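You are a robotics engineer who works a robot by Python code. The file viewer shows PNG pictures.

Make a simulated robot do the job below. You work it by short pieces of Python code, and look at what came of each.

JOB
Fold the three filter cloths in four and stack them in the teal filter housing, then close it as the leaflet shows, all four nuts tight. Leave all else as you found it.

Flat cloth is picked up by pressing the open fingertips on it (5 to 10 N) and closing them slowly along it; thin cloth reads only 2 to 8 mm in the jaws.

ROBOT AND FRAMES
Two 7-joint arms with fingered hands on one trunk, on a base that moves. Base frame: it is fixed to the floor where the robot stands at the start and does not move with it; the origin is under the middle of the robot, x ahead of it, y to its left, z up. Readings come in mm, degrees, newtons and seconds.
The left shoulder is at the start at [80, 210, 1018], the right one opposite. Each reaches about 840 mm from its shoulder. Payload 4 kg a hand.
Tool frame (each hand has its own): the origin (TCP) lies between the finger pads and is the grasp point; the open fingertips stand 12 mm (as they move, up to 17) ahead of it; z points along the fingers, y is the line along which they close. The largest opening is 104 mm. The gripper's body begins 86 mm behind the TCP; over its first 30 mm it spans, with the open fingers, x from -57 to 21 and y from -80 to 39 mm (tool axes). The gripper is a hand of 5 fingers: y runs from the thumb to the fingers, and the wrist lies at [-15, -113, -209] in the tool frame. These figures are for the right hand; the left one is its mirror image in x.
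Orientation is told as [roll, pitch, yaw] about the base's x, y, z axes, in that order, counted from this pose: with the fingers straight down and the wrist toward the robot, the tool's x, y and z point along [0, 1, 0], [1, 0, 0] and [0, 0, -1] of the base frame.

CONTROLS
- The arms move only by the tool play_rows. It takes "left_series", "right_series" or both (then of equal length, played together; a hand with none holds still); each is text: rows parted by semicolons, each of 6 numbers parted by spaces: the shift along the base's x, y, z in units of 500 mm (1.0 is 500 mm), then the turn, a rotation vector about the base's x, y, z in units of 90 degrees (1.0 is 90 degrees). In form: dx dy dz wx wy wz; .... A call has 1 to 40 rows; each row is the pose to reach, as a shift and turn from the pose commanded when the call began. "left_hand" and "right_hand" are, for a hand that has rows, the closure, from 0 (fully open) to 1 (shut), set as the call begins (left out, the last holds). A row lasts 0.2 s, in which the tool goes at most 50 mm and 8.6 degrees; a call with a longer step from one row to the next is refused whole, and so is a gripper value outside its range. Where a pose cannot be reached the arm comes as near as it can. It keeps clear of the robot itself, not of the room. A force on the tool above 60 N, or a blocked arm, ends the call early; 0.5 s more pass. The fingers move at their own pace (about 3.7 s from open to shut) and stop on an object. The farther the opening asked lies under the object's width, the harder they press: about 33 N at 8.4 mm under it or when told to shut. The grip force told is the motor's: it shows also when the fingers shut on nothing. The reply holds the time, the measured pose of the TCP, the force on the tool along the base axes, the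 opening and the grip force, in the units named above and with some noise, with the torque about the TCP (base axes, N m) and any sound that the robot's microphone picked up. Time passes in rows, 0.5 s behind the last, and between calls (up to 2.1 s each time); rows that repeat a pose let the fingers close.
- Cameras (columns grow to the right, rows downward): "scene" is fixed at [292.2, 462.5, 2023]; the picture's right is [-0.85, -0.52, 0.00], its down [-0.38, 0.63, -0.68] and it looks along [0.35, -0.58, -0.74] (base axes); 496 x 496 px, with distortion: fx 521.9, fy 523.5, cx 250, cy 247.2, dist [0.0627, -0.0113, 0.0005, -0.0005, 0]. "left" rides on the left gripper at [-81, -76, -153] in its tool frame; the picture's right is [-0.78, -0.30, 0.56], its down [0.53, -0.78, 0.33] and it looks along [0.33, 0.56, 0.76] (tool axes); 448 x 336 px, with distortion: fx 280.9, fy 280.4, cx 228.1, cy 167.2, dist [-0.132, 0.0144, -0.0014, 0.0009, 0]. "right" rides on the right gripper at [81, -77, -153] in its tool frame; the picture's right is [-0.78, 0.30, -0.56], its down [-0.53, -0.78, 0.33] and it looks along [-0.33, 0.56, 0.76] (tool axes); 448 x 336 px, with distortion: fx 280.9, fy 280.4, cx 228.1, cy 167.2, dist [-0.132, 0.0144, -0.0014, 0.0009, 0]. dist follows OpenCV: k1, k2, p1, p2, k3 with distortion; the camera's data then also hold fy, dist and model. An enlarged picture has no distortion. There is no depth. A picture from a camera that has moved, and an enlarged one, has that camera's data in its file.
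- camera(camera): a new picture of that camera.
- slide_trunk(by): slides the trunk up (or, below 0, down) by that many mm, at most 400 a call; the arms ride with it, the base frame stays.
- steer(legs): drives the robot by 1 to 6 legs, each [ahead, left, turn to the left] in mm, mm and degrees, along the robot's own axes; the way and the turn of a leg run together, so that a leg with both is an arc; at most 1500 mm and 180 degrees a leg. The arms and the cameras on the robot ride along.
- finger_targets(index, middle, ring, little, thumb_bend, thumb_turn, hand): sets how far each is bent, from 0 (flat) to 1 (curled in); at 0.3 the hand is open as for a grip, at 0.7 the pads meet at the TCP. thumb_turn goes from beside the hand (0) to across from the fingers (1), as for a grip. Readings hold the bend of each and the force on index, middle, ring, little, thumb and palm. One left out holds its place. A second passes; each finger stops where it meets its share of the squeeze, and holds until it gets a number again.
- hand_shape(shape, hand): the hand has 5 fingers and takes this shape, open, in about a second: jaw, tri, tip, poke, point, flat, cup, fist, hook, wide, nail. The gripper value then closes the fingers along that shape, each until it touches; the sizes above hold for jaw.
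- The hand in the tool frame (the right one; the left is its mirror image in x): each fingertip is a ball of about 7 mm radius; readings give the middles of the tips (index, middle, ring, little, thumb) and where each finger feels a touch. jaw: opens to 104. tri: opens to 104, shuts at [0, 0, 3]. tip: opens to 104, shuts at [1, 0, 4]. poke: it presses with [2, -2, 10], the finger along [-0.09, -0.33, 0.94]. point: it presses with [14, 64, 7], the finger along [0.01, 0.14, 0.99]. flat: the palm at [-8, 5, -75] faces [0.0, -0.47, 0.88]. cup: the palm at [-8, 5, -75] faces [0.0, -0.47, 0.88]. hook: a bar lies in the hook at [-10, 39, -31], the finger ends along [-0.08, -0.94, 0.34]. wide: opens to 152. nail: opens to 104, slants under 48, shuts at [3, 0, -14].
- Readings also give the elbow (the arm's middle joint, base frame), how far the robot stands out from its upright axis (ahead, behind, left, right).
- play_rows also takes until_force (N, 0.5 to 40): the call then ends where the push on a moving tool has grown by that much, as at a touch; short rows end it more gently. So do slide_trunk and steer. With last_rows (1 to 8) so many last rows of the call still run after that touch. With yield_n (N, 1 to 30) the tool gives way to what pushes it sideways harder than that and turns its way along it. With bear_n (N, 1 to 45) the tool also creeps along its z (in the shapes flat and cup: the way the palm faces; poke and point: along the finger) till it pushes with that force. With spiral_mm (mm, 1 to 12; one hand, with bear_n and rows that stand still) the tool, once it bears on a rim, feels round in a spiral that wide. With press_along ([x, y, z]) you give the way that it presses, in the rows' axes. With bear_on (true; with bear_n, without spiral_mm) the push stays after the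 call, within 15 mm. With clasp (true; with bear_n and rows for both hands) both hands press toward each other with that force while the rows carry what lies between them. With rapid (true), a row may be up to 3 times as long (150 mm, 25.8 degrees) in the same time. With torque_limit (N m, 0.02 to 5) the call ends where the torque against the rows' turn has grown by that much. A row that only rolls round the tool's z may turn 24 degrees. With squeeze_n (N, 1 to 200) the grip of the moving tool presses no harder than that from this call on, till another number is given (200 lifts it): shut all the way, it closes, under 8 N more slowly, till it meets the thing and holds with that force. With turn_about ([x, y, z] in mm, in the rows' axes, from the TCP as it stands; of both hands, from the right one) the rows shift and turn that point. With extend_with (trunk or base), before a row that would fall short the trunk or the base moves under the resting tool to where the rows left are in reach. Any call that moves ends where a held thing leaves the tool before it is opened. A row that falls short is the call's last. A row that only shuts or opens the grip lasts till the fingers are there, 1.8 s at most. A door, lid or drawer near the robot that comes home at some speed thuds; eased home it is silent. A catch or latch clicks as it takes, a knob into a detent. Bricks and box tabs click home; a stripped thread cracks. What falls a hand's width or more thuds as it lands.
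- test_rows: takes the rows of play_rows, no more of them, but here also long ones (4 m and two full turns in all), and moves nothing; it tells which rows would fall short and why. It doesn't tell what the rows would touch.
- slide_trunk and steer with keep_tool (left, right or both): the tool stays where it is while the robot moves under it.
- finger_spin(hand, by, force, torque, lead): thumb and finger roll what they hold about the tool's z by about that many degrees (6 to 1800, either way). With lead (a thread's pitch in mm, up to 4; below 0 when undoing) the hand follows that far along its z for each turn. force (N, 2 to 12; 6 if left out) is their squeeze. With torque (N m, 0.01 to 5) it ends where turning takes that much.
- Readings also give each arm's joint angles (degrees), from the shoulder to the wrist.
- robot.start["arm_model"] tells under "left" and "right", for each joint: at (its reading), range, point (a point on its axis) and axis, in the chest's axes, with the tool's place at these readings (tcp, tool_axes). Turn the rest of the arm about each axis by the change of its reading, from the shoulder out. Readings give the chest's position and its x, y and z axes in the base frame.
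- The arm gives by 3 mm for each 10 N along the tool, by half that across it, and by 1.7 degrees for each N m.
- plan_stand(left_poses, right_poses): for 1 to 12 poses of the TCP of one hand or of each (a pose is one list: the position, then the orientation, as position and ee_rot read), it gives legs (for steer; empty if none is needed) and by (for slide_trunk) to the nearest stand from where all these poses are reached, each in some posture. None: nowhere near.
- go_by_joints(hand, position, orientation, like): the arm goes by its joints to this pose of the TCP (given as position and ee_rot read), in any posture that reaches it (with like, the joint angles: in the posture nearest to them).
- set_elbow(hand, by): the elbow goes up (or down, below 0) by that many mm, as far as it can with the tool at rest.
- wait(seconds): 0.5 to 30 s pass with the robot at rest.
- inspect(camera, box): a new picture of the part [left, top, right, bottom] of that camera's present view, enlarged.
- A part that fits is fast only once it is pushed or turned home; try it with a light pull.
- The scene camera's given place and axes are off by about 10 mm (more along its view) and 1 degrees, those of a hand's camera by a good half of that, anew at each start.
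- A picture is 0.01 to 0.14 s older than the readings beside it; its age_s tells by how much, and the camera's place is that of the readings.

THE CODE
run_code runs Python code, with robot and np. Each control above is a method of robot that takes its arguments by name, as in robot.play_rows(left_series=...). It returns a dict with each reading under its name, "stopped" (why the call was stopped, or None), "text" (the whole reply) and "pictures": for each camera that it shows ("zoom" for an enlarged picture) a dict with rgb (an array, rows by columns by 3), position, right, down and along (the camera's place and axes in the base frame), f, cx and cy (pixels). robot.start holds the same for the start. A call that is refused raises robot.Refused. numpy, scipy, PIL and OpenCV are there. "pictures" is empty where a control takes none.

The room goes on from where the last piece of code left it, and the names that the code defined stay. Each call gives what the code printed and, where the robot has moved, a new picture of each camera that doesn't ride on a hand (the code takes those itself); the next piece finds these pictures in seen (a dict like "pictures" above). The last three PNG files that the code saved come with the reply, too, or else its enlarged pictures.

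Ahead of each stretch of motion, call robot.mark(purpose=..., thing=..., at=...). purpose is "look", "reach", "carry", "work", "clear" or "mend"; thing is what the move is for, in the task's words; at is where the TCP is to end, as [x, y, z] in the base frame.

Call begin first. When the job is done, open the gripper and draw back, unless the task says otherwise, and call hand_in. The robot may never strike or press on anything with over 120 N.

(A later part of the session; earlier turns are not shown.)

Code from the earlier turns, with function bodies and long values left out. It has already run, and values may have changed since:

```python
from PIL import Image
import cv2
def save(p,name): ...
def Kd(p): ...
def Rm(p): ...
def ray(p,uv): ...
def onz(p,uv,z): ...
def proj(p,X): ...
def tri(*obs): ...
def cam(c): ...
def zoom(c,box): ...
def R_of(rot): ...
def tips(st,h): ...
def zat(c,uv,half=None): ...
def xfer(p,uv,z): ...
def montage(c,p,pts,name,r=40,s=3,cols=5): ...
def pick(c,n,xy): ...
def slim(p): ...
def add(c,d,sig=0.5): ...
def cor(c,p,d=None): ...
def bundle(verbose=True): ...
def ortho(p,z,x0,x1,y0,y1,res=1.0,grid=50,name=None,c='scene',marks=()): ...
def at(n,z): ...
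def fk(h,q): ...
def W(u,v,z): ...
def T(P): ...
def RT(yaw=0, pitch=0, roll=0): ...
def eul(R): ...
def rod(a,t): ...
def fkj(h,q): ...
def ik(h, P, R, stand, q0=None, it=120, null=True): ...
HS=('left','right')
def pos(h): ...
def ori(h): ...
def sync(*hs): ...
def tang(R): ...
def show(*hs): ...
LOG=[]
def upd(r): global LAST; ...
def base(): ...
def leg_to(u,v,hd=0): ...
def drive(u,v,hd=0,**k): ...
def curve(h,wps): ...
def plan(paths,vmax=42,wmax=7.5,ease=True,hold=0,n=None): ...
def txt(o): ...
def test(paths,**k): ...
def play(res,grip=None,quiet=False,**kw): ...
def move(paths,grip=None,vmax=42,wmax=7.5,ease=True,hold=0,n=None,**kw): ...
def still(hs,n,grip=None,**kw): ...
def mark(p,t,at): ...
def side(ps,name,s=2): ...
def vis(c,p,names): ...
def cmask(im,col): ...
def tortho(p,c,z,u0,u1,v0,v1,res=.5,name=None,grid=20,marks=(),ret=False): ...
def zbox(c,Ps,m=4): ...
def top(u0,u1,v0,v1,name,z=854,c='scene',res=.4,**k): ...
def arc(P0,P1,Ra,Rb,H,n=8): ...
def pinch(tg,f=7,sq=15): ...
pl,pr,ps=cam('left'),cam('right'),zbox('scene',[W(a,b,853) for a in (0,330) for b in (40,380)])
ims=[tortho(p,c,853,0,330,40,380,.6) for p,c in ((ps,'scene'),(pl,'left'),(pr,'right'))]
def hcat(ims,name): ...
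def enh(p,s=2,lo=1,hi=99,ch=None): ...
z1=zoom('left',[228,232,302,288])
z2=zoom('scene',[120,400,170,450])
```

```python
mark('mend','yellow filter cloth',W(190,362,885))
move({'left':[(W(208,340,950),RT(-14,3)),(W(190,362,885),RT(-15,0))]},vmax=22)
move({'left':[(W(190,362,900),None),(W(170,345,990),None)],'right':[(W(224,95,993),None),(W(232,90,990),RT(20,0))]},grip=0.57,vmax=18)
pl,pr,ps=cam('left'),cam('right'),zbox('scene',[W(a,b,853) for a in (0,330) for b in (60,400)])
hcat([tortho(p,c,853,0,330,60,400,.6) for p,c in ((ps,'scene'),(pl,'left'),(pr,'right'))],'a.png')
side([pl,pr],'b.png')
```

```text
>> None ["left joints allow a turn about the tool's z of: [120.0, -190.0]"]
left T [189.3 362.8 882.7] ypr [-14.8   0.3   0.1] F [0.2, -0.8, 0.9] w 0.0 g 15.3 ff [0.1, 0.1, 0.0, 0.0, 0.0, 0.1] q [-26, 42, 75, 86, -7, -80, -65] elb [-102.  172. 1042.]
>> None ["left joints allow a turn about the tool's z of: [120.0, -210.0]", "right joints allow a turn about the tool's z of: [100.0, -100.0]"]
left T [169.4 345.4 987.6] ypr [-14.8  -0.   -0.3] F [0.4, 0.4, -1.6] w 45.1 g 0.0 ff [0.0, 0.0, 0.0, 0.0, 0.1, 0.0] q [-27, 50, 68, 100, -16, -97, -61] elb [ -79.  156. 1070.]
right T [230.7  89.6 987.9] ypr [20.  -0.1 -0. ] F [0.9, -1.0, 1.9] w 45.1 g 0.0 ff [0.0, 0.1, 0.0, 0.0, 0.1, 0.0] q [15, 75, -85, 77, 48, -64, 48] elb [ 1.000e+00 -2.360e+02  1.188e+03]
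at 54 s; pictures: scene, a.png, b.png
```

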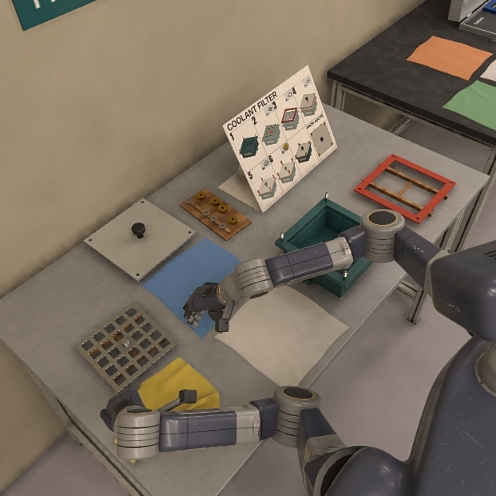

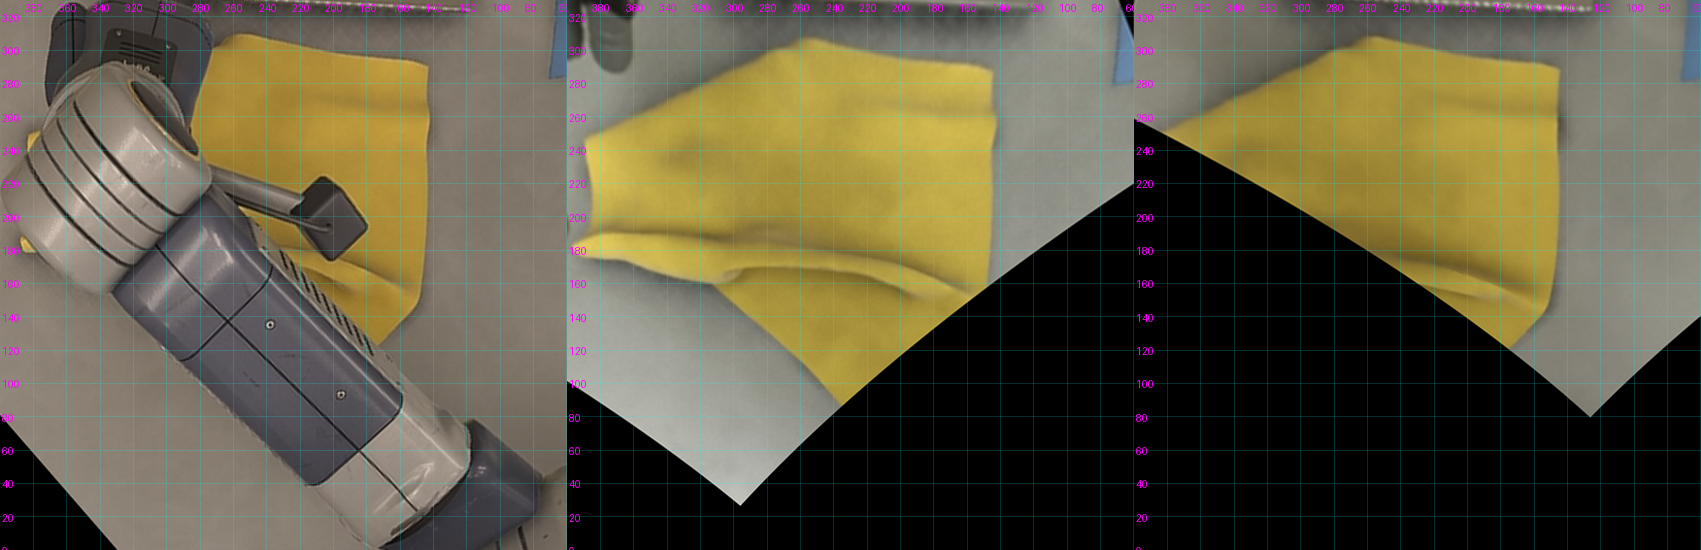

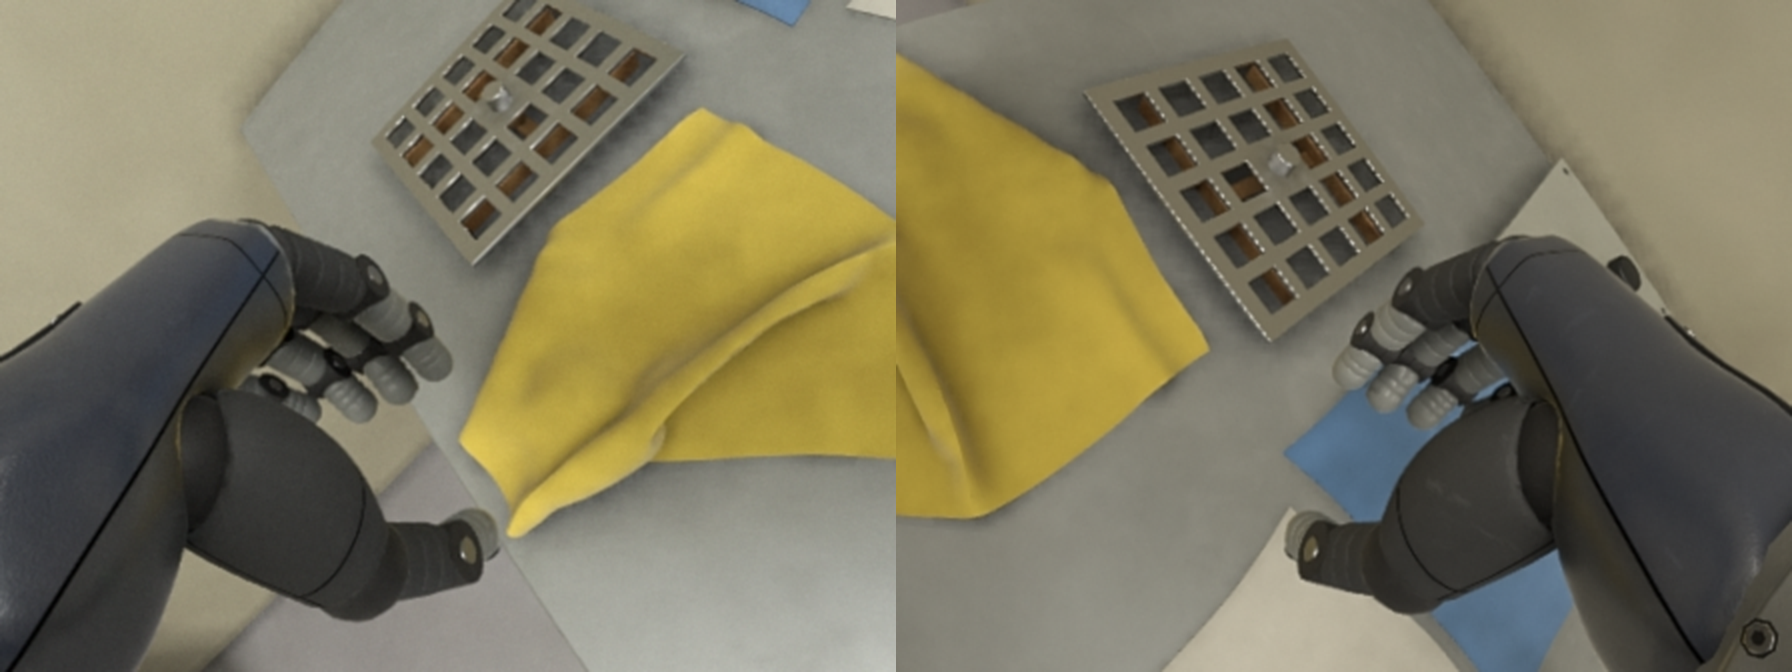

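```python
mark('mend','yellow filter cloth',W(269,180,863))
P={'left':[(W(125,260,950),RT(-18)),(W(116,226,876),RT(-18))],'right':[(W(262,160,950),RT(58)),(W(269,180,876),RT(72))]}
test(P)
move(P,grip=0.62,vmax=35)
pinch({'left':[(W(116,226,864),None)],'right':[(W(269,180,864),None)]},f=8)
side([zoom('left',[150,140,330,275]),zoom('right',[118,140,298,275])],'a.png')
```

```text
9 rows: every row is in reach
left fingertips at the last pose, as now bent (base frame): [[680.0, 97.0, 870.0], [688.0, 112.0, 870.0], [697.0, 127.0, 872.0], [706.0, 139.0, 885.0], [630.0, 131.0, 870.0]]
right fingertips at the last pose, as now bent (base frame): [[808.0, 73.0, 870.0], [823.0, 65.0, 870.0], [839.0, 58.0, 874.0], [853.0, 53.0, 886.0], [786.0, 17.0, 871.0]]
>> None ["left joints allow a turn about the tool's z of: [70.0, -210.0]", "right joints allow a turn about the tool's z of: [100.0, 0.0]"]
left T [115.6 226.8 874.1] ypr [-18.1   0.1   0.2] F [0.4, -1.0, 0.1] w 39.1 g 0.0 ff [0.0, 0.0, 0.0, 0.1, 0.0, 0.0] q [-71, 31, 94, 105, -4, -75, -49] elb [-240.  123. 1011.]
right T [267.6 180.7 874.5] ypr [72.1  0.2  0. ] F [-1.7, -1.5, 0.9] w 40.4 g 0.1 ff [0.0, 0.1, 0.1, 0.0, 0.0, 0.0] q [-14, 68, -67, 17, 93, -51, -57] elb [-1.000e+00 -9.400e+01  1.149e+03]
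>> None ["left joints allow a turn about the tool's z of: [80.0, -200.0]", "right joints allow a turn about the tool's z of: [20.0, 0.0]"]
>> None ["left joints allow a turn about the tool's z of: [80.0, -200.0]", "right joints allow a turn about the tool's z of: [20.0, 0.0]"]
left T [115.1 226.2 863. ] ypr [-18.    0.2  -0.2] F [-2.0, -1.3, 9.3] w 0.0 g 15.0 ff [0.0, 0.1, 0.0, 0.0, 4.3, 0.0] q [-71, 30, 94, 103, -3, -74, -48] elb [-243.  127. 1009.]
right T [266.6 181.9 863.4] ypr [72.   0.4  0.1] F [-2.4, -2.2, 7.0] w 0.0 g 15.2 ff [0.1, 0.1, 0.0, 0.0, 0.0, 0.0] q [-17, 68, -65, 12, 95, -50, -61] elb [  -5.  -83. 1147.]
at 61 s; pictures: scene, a.png
```

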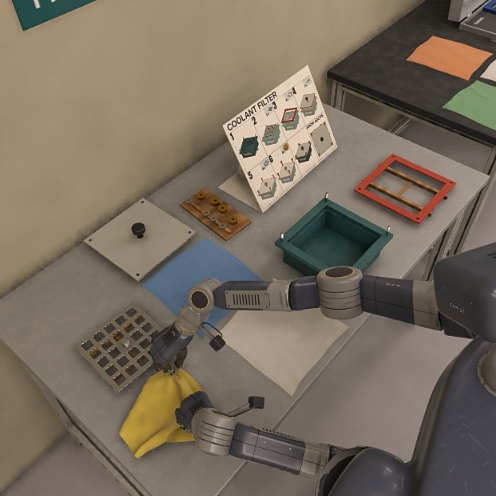

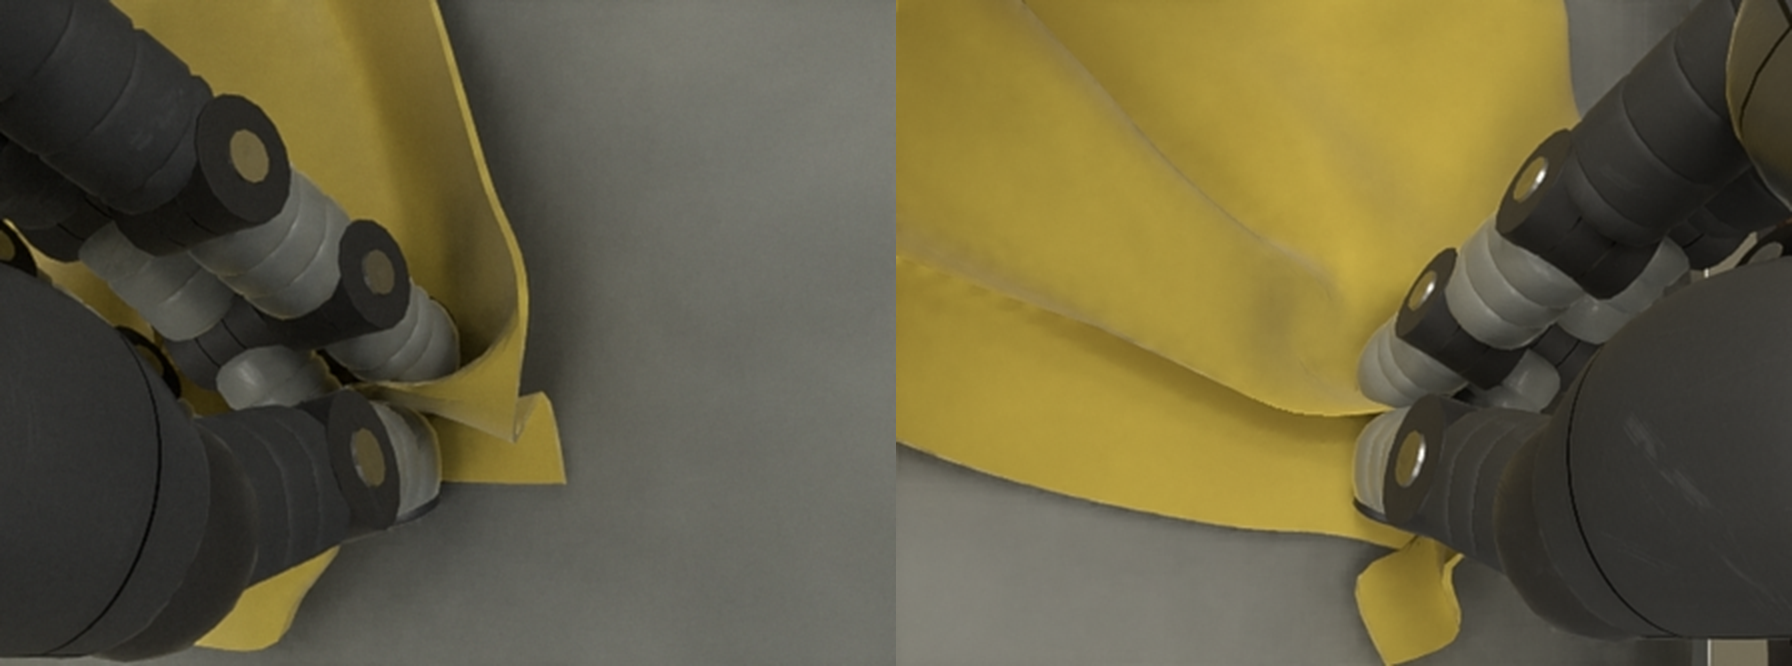

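```python
mark('mend','yellow filter cloth',W(275,108,1105))
P={'left':[(W(140,250,930),RT(-20,3)),(W(215,285,1030),RT(-22,10)),(W(275,301,1105),RT(-22,15))],'right':[(W(262,140,930),RT(55,3)),(W(268,112,1030),RT(30,10)),(W(275,108,1105),RT(18,15))]}
move(P,vmax=28)
side([cam('left'),cam('right')],'b.png')
save(zbox('scene',[W(a,b,c) for a in (150,350) for b in (40,380) for c in (850,1100)]),'c.png')
```

```text
>> None ["left joints allow a turn about the tool's z of: [60.0, -170.0]", "right joints allow a turn about the tool's z of: [110.0, -110.0]"]
left T [ 275.7  297.9 1104.6] ypr [-22.3  15.1  -0.4] F [-2.5, -9.8, -1.5] w 0.0 g 15.1 ff [0.1, 0.0, 0.1, 0.0, 0.0, 0.0] q [-22, 66, 58, 87, -11, -94, -58] elb [ -28.  162. 1134.]
right T [ 274.5  109.8 1104.7] ypr [17.9 15.3  0.5] F [0.3, 7.3, 0.4] w 0.0 g 14.7 ff [0.1, 0.0, 0.0, 0.0, 0.0, 0.0] q [13, 80, -76, 80, 39, -66, 51] elb [   9. -229. 1211.]
at 65 s; pictures: scene, b.png, c.png
```

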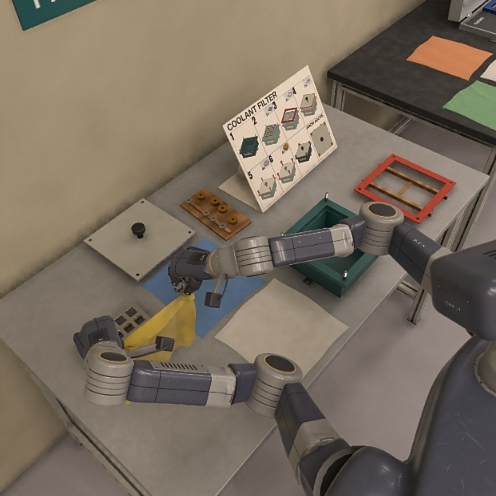

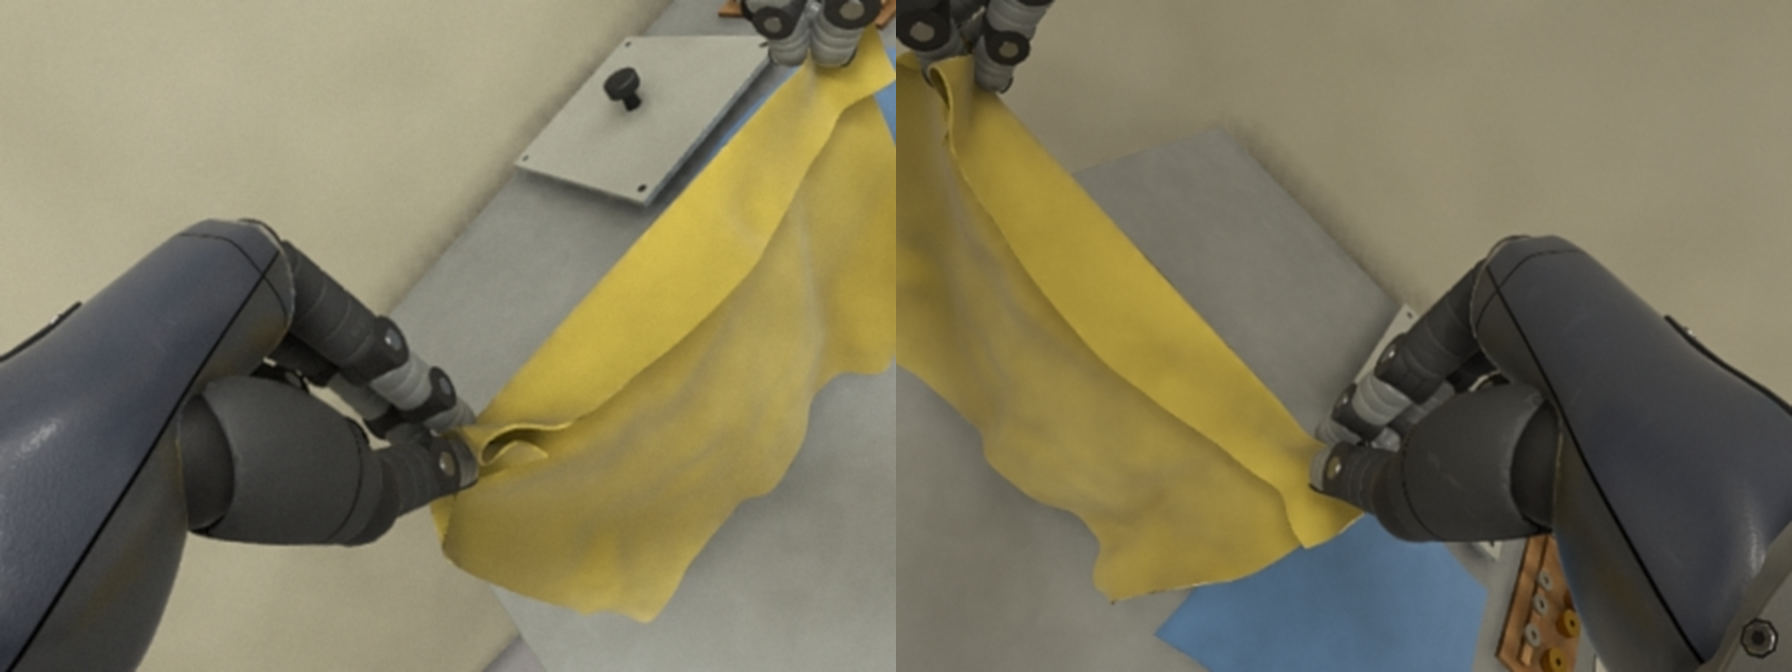

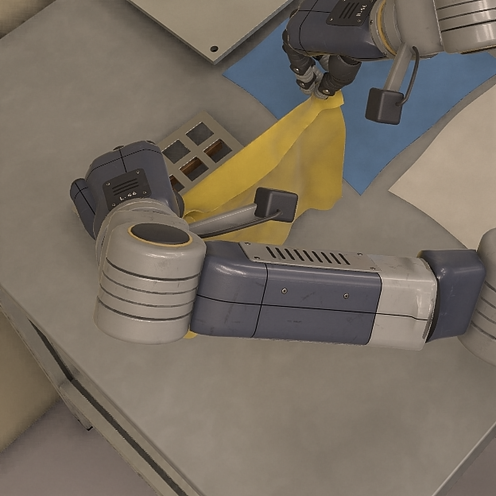

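```python
mark('mend','yellow filter cloth',W(70,113,872))
P={'left':[(W(262,298,1075),RT(-22,15)),(W(225,297,1030),None),(W(160,297,950),RT(-22,12)),(W(100,297,890),None),(W(70,297,872),RT(-22,8))],
   'right':[(W(262,112,1075),RT(18,15)),(W(225,113,1030),None),(W(160,113,950),RT(18,12)),(W(100,113,890),None),(W(70,113,872),RT(18,8))]}
test(P,vmax=22)
move(P,vmax=22)
still(HS,1,grip=0.58,quiet=True)
mark('reach','yellow filter cloth',W(150,105,900))
move({'left':[(W(76,299,900),None),(W(150,305,905),RT(-14))],'right':[(W(76,111,900),None),(W(150,105,905),RT(14))]},vmax=25)
pl,pr,ps=cam('left'),cam('right'),zbox('scene',[W(a,b,853) for a in (0,330) for b in (40,380)])
hcat([tortho(p,c,852,0,330,40,380,.6) for p,c in ((ps,'scene'),(pl,'left'),(pr,'right'))],'a.png')
side([pl,pr],'b.png')
```

```text
16 rows: every row is in reach
left fingertips at the last pose, as now bent (base frame): [[627.0, 186.0, 866.0], [634.0, 200.0, 865.0], [640.0, 217.0, 870.0], [648.0, 230.0, 882.0], [618.0, 197.0, 865.0]]
right fingertips at the last pose, as now bent (base frame): [[599.0, 14.0, 867.0], [599.0, 0.0, 866.0], [598.0, -18.0, 870.0], [600.0, -33.0, 882.0], [587.0, 8.0, 865.0]]
>> None ["left joints allow a turn about the tool's z of: [60.0, -90.0]", "right joints allow a turn about the tool's z of: [70.0, -70.0]"]
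left T [ 70.6 295.1 870.7] ypr [-21.9   8.1  -0.5] F [-0.7, -3.6, 0.3] w 0.0 g 15.1 ff [0.0, 0.1, 0.1, 0.1, 0.1, 0.0] q [-69, 30, 114, 111, 16, -84, -74] elb [-232.  125. 1011.]
right T [ 71.4 111.9 872.7] ypr [17.5  8.6  0.3] F [1.6, 1.1, -0.1] w 0.0 g 14.5 ff [0.0, 0.0, 0.0, 0.0, 0.0, 0.0] q [22, 48, -105, 100, 1, -71, 77] elb [ -74. -247. 1068.]
>> None ["left joints allow a turn about the tool's z of: [60.0, -90.0]", "right joints allow a turn about the tool's z of: [70.0, -70.0]"]
>> None ["left joints allow a turn about the tool's z of: [60.0, -210.0]", "right joints allow a turn about the tool's z of: [130.0, -140.0]"]
left T [150.1 305.2 902.6] ypr [-13.9  -0.    0. ] F [-1.2, -0.2, -0.7] w 43.9 g 0.1 ff [0.0, 0.1, 0.0, 0.1, 0.0, 0.0] q [-44, 37, 80, 100, -7, -83, -56] elb [-159.  139. 1025.]
right T [150.6 103.5 903.1] ypr [14.  -0.   0.1] F [-1.7, 0.1, 2.0] w 43.0 g 0.2 ff [0.1, 0.1, 0.0, 0.0, 0.0, 0.0] q [15, 58, -90, 88, 25, -71, 64] elb [ -34. -230. 1108.]
at 73 s; pictures: scene, a.png, b.png
```

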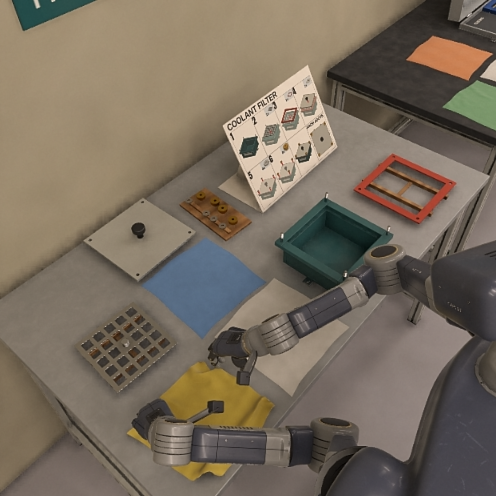

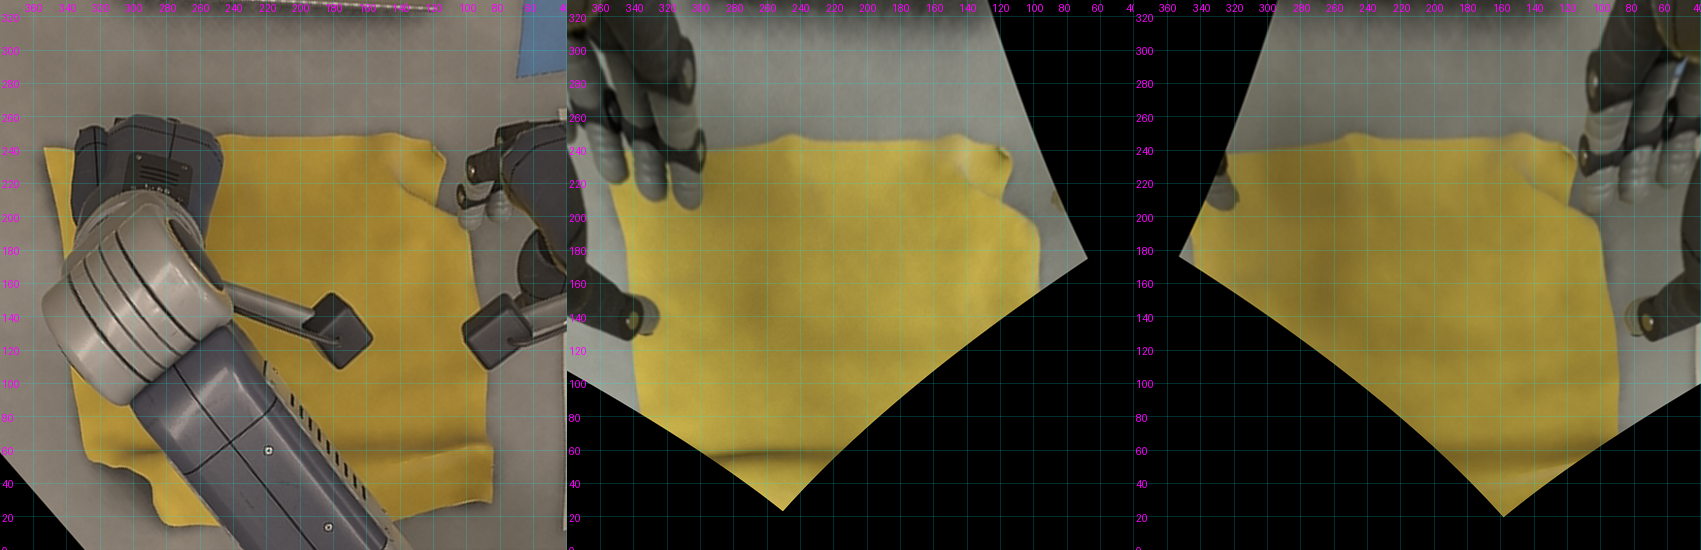

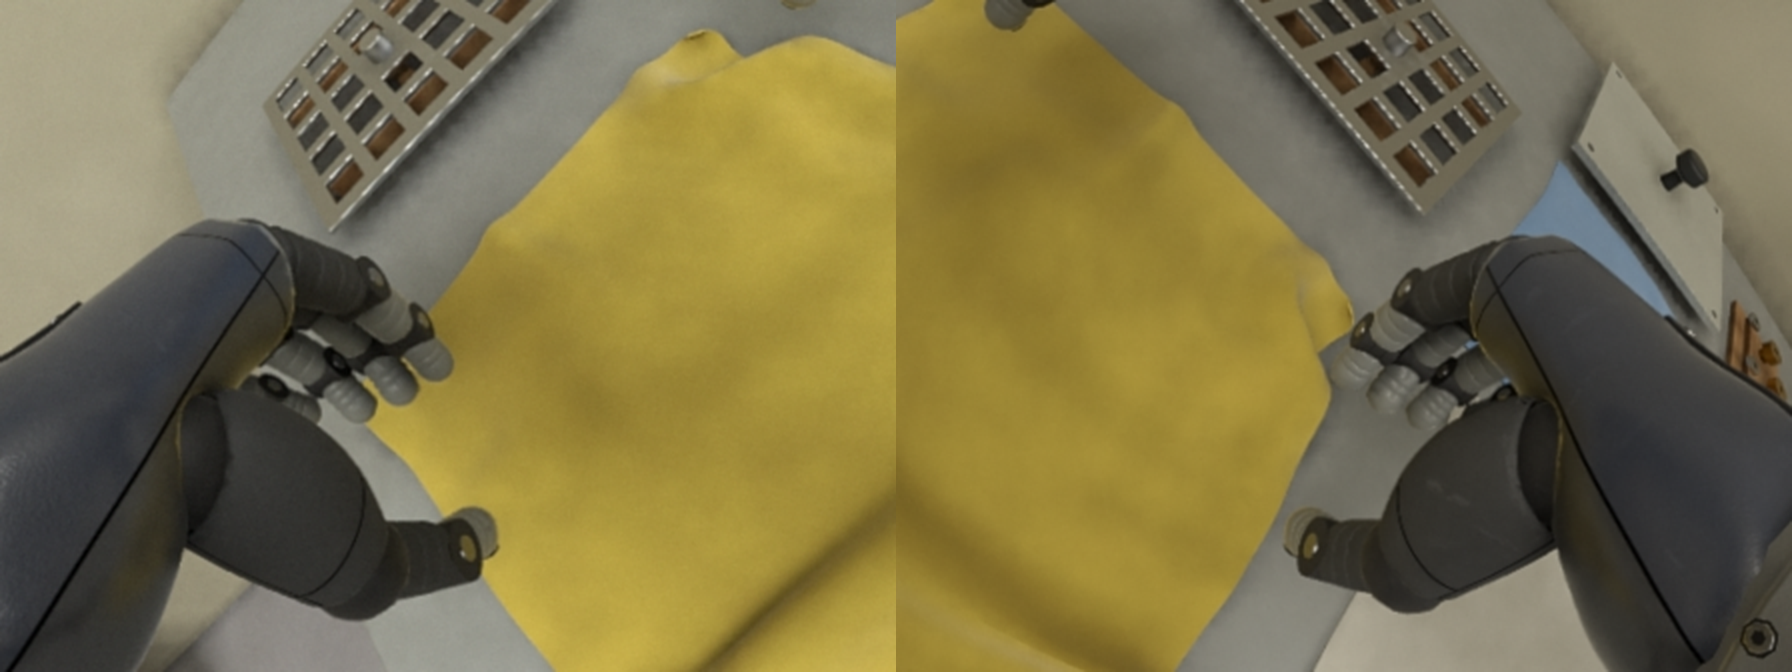

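```python
mark('reach','yellow filter cloth',W(124,114,863))
move({'left':[(W(117,314,874),RT(-13))],'right':[(W(123,115,874),RT(13))]},vmax=20,quiet=True)
pinch({'left':[(W(117,314,864),None)],'right':[(W(123,115,864),None)]},f=8)
side([zoom('left',[150,140,330,275]),zoom('right',[118,140,298,275])],'a.png')
pl,pr,ps=cam('left'),cam('right'),zbox('scene',[W(a,b,853) for a in (0,330) for b in (40,380)])
hcat([tortho(p,c,852,0,330,40,380,.6) for p,c in ((ps,'scene'),(pl,'left'),(pr,'right'))],'b.png')
```

```text
>> None ["left joints allow a turn about the tool's z of: [70.0, -100.0]", "right joints allow a turn about the tool's z of: [130.0, -160.0]"]
>> None ["left joints allow a turn about the tool's z of: [70.0, -210.0]", "right joints allow a turn about the tool's z of: [130.0, -50.0]"]
>> None ["left joints allow a turn about the tool's z of: [70.0, -210.0]", "right joints allow a turn about the tool's z of: [130.0, -50.0]"]
left T [117.4 314.  862.8] ypr [-12.8   0.2   0. ] F [0.7, -0.1, 7.7] w 0.0 g 15.2 ff [0.0, 0.0, 0.1, 0.0, 0.7, 0.1] q [-53, 29, 91, 101, 1, -78, -56] elb [-200.  148. 1006.]
right T [124.2 114.5 863.5] ypr [13.1  0.2  0.1] F [-0.5, -2.0, 10.1] w 0.0 g 15.0 ff [0.0, 0.0, 0.0, 0.0, 0.0, 0.1] q [14, 52, -93, 86, 18, -70, 69] elb [ -49. -220. 1084.]
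at 80 s; pictures: scene, a.png, b.png
```

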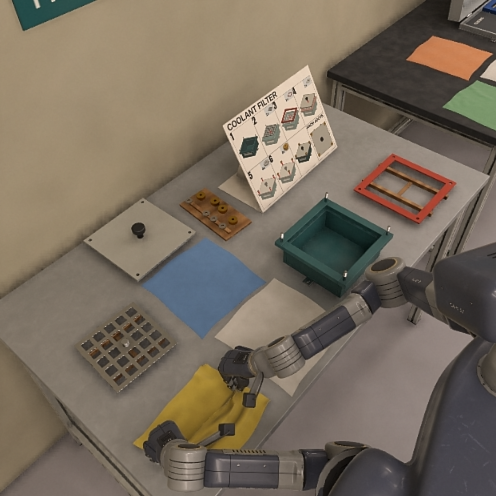

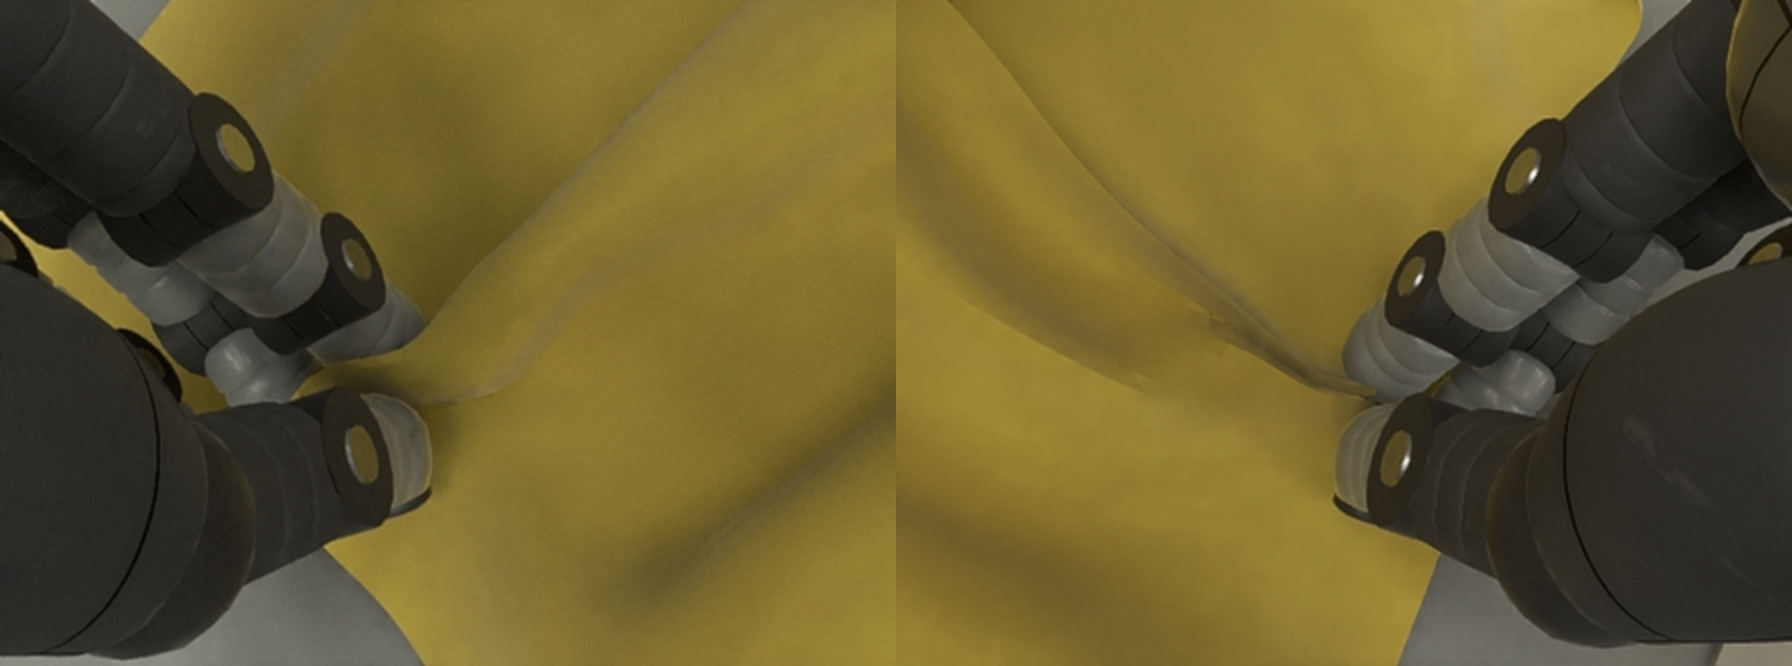

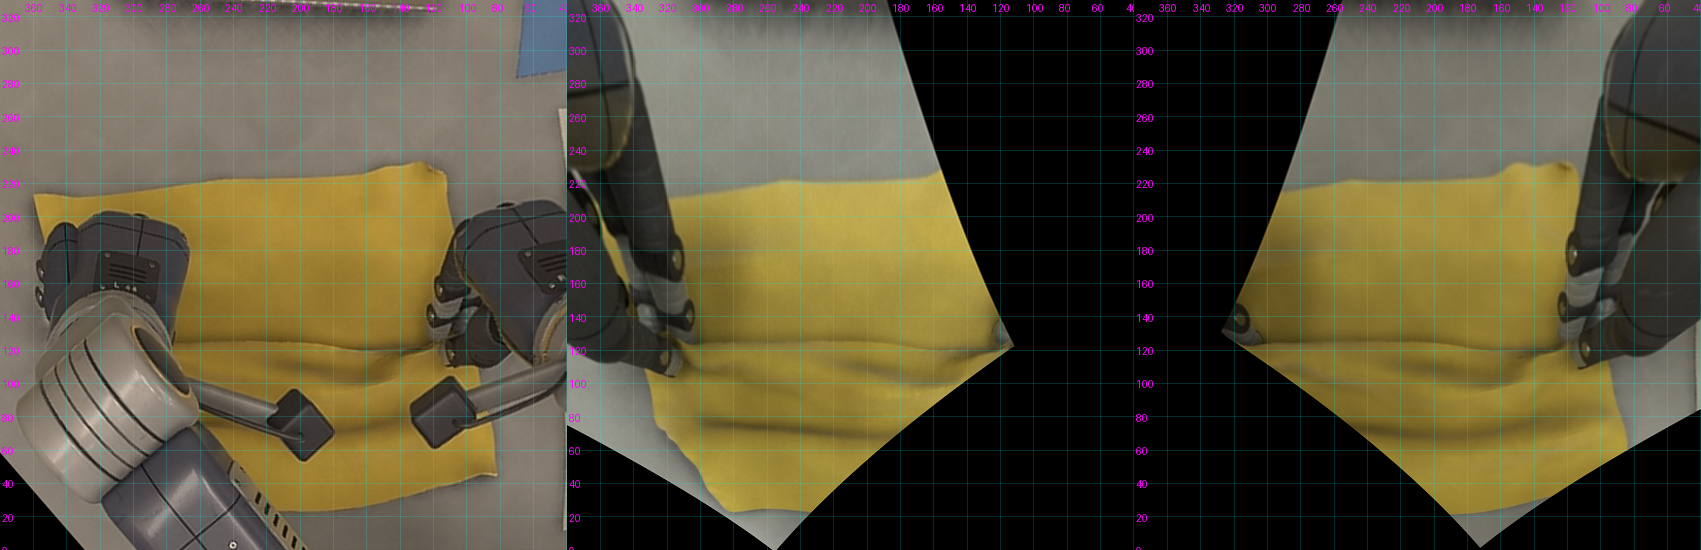

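```python
mark('work','yellow filter cloth',W(215,113,1000))
move({'left':[(W(122,311,905),RT(-13,1))],'right':[(W(126,115,905),RT(13,1))]},vmax=18)
side([cam('left'),cam('right')],'b.png')
```

```text
>> None ["left joints allow a turn about the tool's z of: [60.0, -90.0]", "right joints allow a turn about the tool's z of: [140.0, -170.0]"]
left T [121.6 311.2 903.7] ypr [-12.9   1.   -0.3] F [0.0, -0.5, -2.6] w 0.0 g 15.0 ff [0.0, 0.0, 0.0, 0.0, 0.0, 0.1] q [-49, 32, 85, 106, -2, -85, -55] elb [-184.  143. 1013.]
right T [125.8 113.6 903.8] ypr [12.9  1.   0.1] F [-1.1, -2.5, -1.0] w 0.0 g 14.9 ff [0.0, 0.0, 0.1, 0.1, 0.1, 0.1] q [14, 56, -90, 92, 20, -75, 69] elb [ -39. -224. 1097.]
at 81 s; pictures: scene, b.png
```

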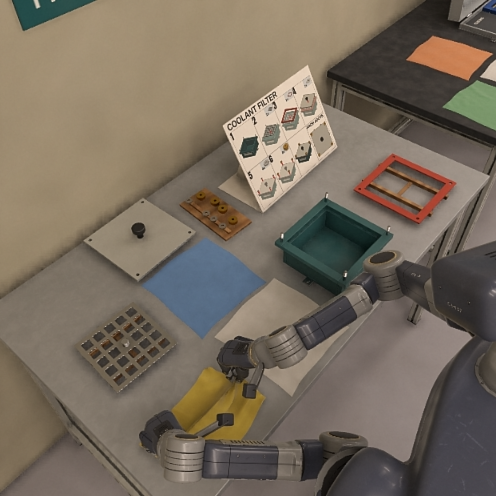

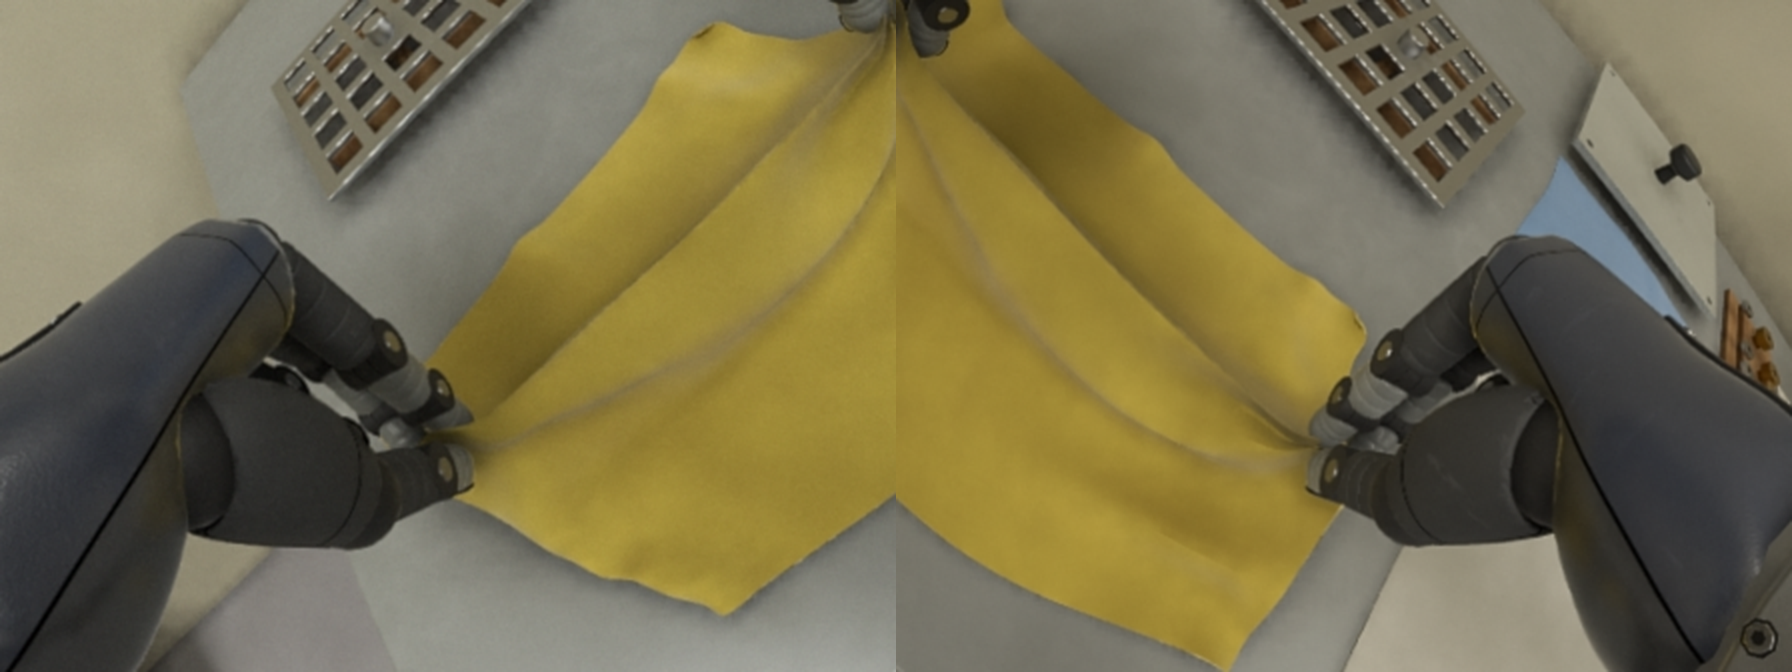

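```python
move({'left':[(W(150,313,960),RT(-13,4)),(W(235,314,1000),RT(-13,8))],'right':[(W(152,113,960),RT(13,4)),(W(235,112,1000),RT(13,8))]},vmax=22)
side([cam('left'),cam('right')],'b.png')
save(zbox('scene',[W(a,b,c) for a in (150,350) for b in (40,380) for c in (850,1000)]),'c.png')
```

```text
>> None ["left joints allow a turn about the tool's z of: [70.0, -190.0]", "right joints allow a turn about the tool's z of: [110.0, -120.0]"]
left T [235.3 314.5 998.4] ypr [-13.2   7.8  -0. ] F [-1.4, -1.6, -1.5] w 0.0 g 15.1 ff [0.1, 0.0, 0.0, 0.0, 0.0, 0.0] q [-29, 52, 66, 92, -12, -85, -55] elb [ -80.  149. 1075.]
right T [235.  110.8 999. ] ypr [13.   8.   0.1] F [-1.7, 1.2, -0.6] w 0.0 g 14.7 ff [0.1, 0.1, 0.0, 0.0, 0.0, 0.0] q [11, 68, -79, 81, 29, -70, 58] elb [  -7. -215. 1149.]
at 86 s; pictures: scene, b.png, c.png
```

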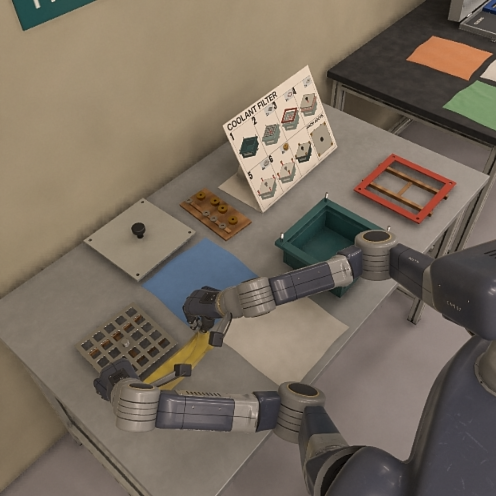

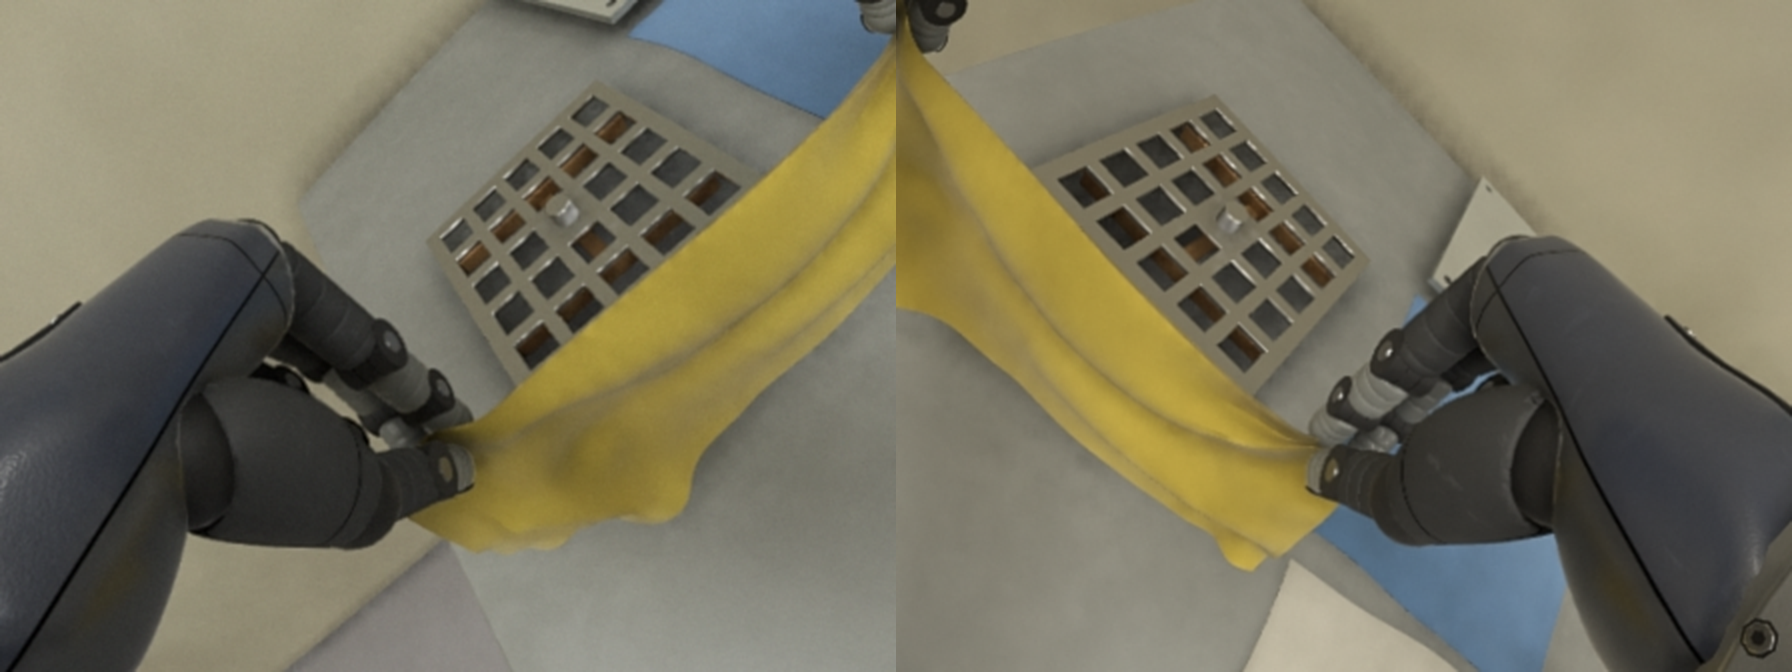

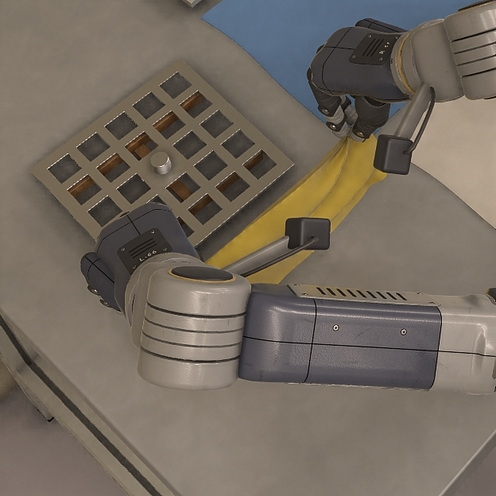

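```python
mark('work','yellow filter cloth',W(85,112,872))
P={'left':[(W(215,314,972),RT(-13,10)),(W(170,314,925),RT(-13,15)),(W(120,314,886),RT(-13,21)),(W(85,314,872),RT(-13,25))],
   'right':[(W(215,112,972),RT(13,10)),(W(170,112,925),RT(13,15)),(W(120,112,886),RT(13,21)),(W(85,112,872),RT(13,25))]}
move(P,vmax=20)
side([cam('left'),cam('right')],'c.png')
mark('clear','yellow filter cloth',W(80,105,930))
move({'left':[(W(85,314,874),None),(W(83,314,882),None),(W(80,320,930),RT(-13,15))],'right':[(W(85,112,874),None),(W(83,112,882),None),(W(80,105,930),RT(13,15))]},grip=0.6,vmax=9)
pl,pr,ps=cam('left'),cam('right'),zbox('scene',[W(a,b,853) for a in (0,330) for b in (40,380)])
hcat([tortho(p,c,853,0,330,40,380,.6) for p,c in ((ps,'scene'),(pl,'left'),(pr,'right'))],'a.png')
side([pl,pr],'b.png')
```

```text
>> None ["left joints allow a turn about the tool's z of: [100.0, -350.0]", "right joints allow a turn about the tool's z of: [150.0, -350.0]"]
left T [ 85.2 314.2 870.5] ypr [-12.9  25.    0.2] F [-1.1, -0.3, -1.7] w 0.0 g 15.0 ff [0.0, 0.1, 0.0, 0.0, 0.0, 0.0] q [-77, 32, 134, 108, 40, -71, -86] elb [-250.  109. 1019.]
right T [ 84.8 111.2 870.5] ypr [13.1 24.8 -0. ] F [0.3, -0.6, 3.1] w 0.0 g 14.9 ff [0.0, 0.0, 0.0, 0.1, 0.0, 0.0] q [26, 39, -113, 98, -27, -72, 90] elb [-106. -246. 1040.]
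>> None ["left joints allow a turn about the tool's z of: [60.0, -80.0]", "right joints allow a turn about the tool's z of: [60.0, -80.0]"]
left T [ 80.2 320.6 928.3] ypr [-13.1  15.2  -0. ] F [-1.6, -0.8, -0.9] w 41.2 g 0.2 ff [0.0, 0.1, 0.0, 0.0, 0.0, 0.1] q [-71, 25, 114, 119, 23, -82, -62] elb [-247.  144.  998.]
right T [ 79.4 104.3 929.1] ypr [12.9 15.2  0.3] F [-1.5, -2.1, 0.8] w 40.4 g 0.0 ff [0.1, 0.0, 0.0, 0.1, 0.0, 0.1] q [23, 44, -100, 108, -6, -80, 74] elb [ -87. -245. 1055.]
at 92 s; pictures: scene, c.png, a.png, b.png
```

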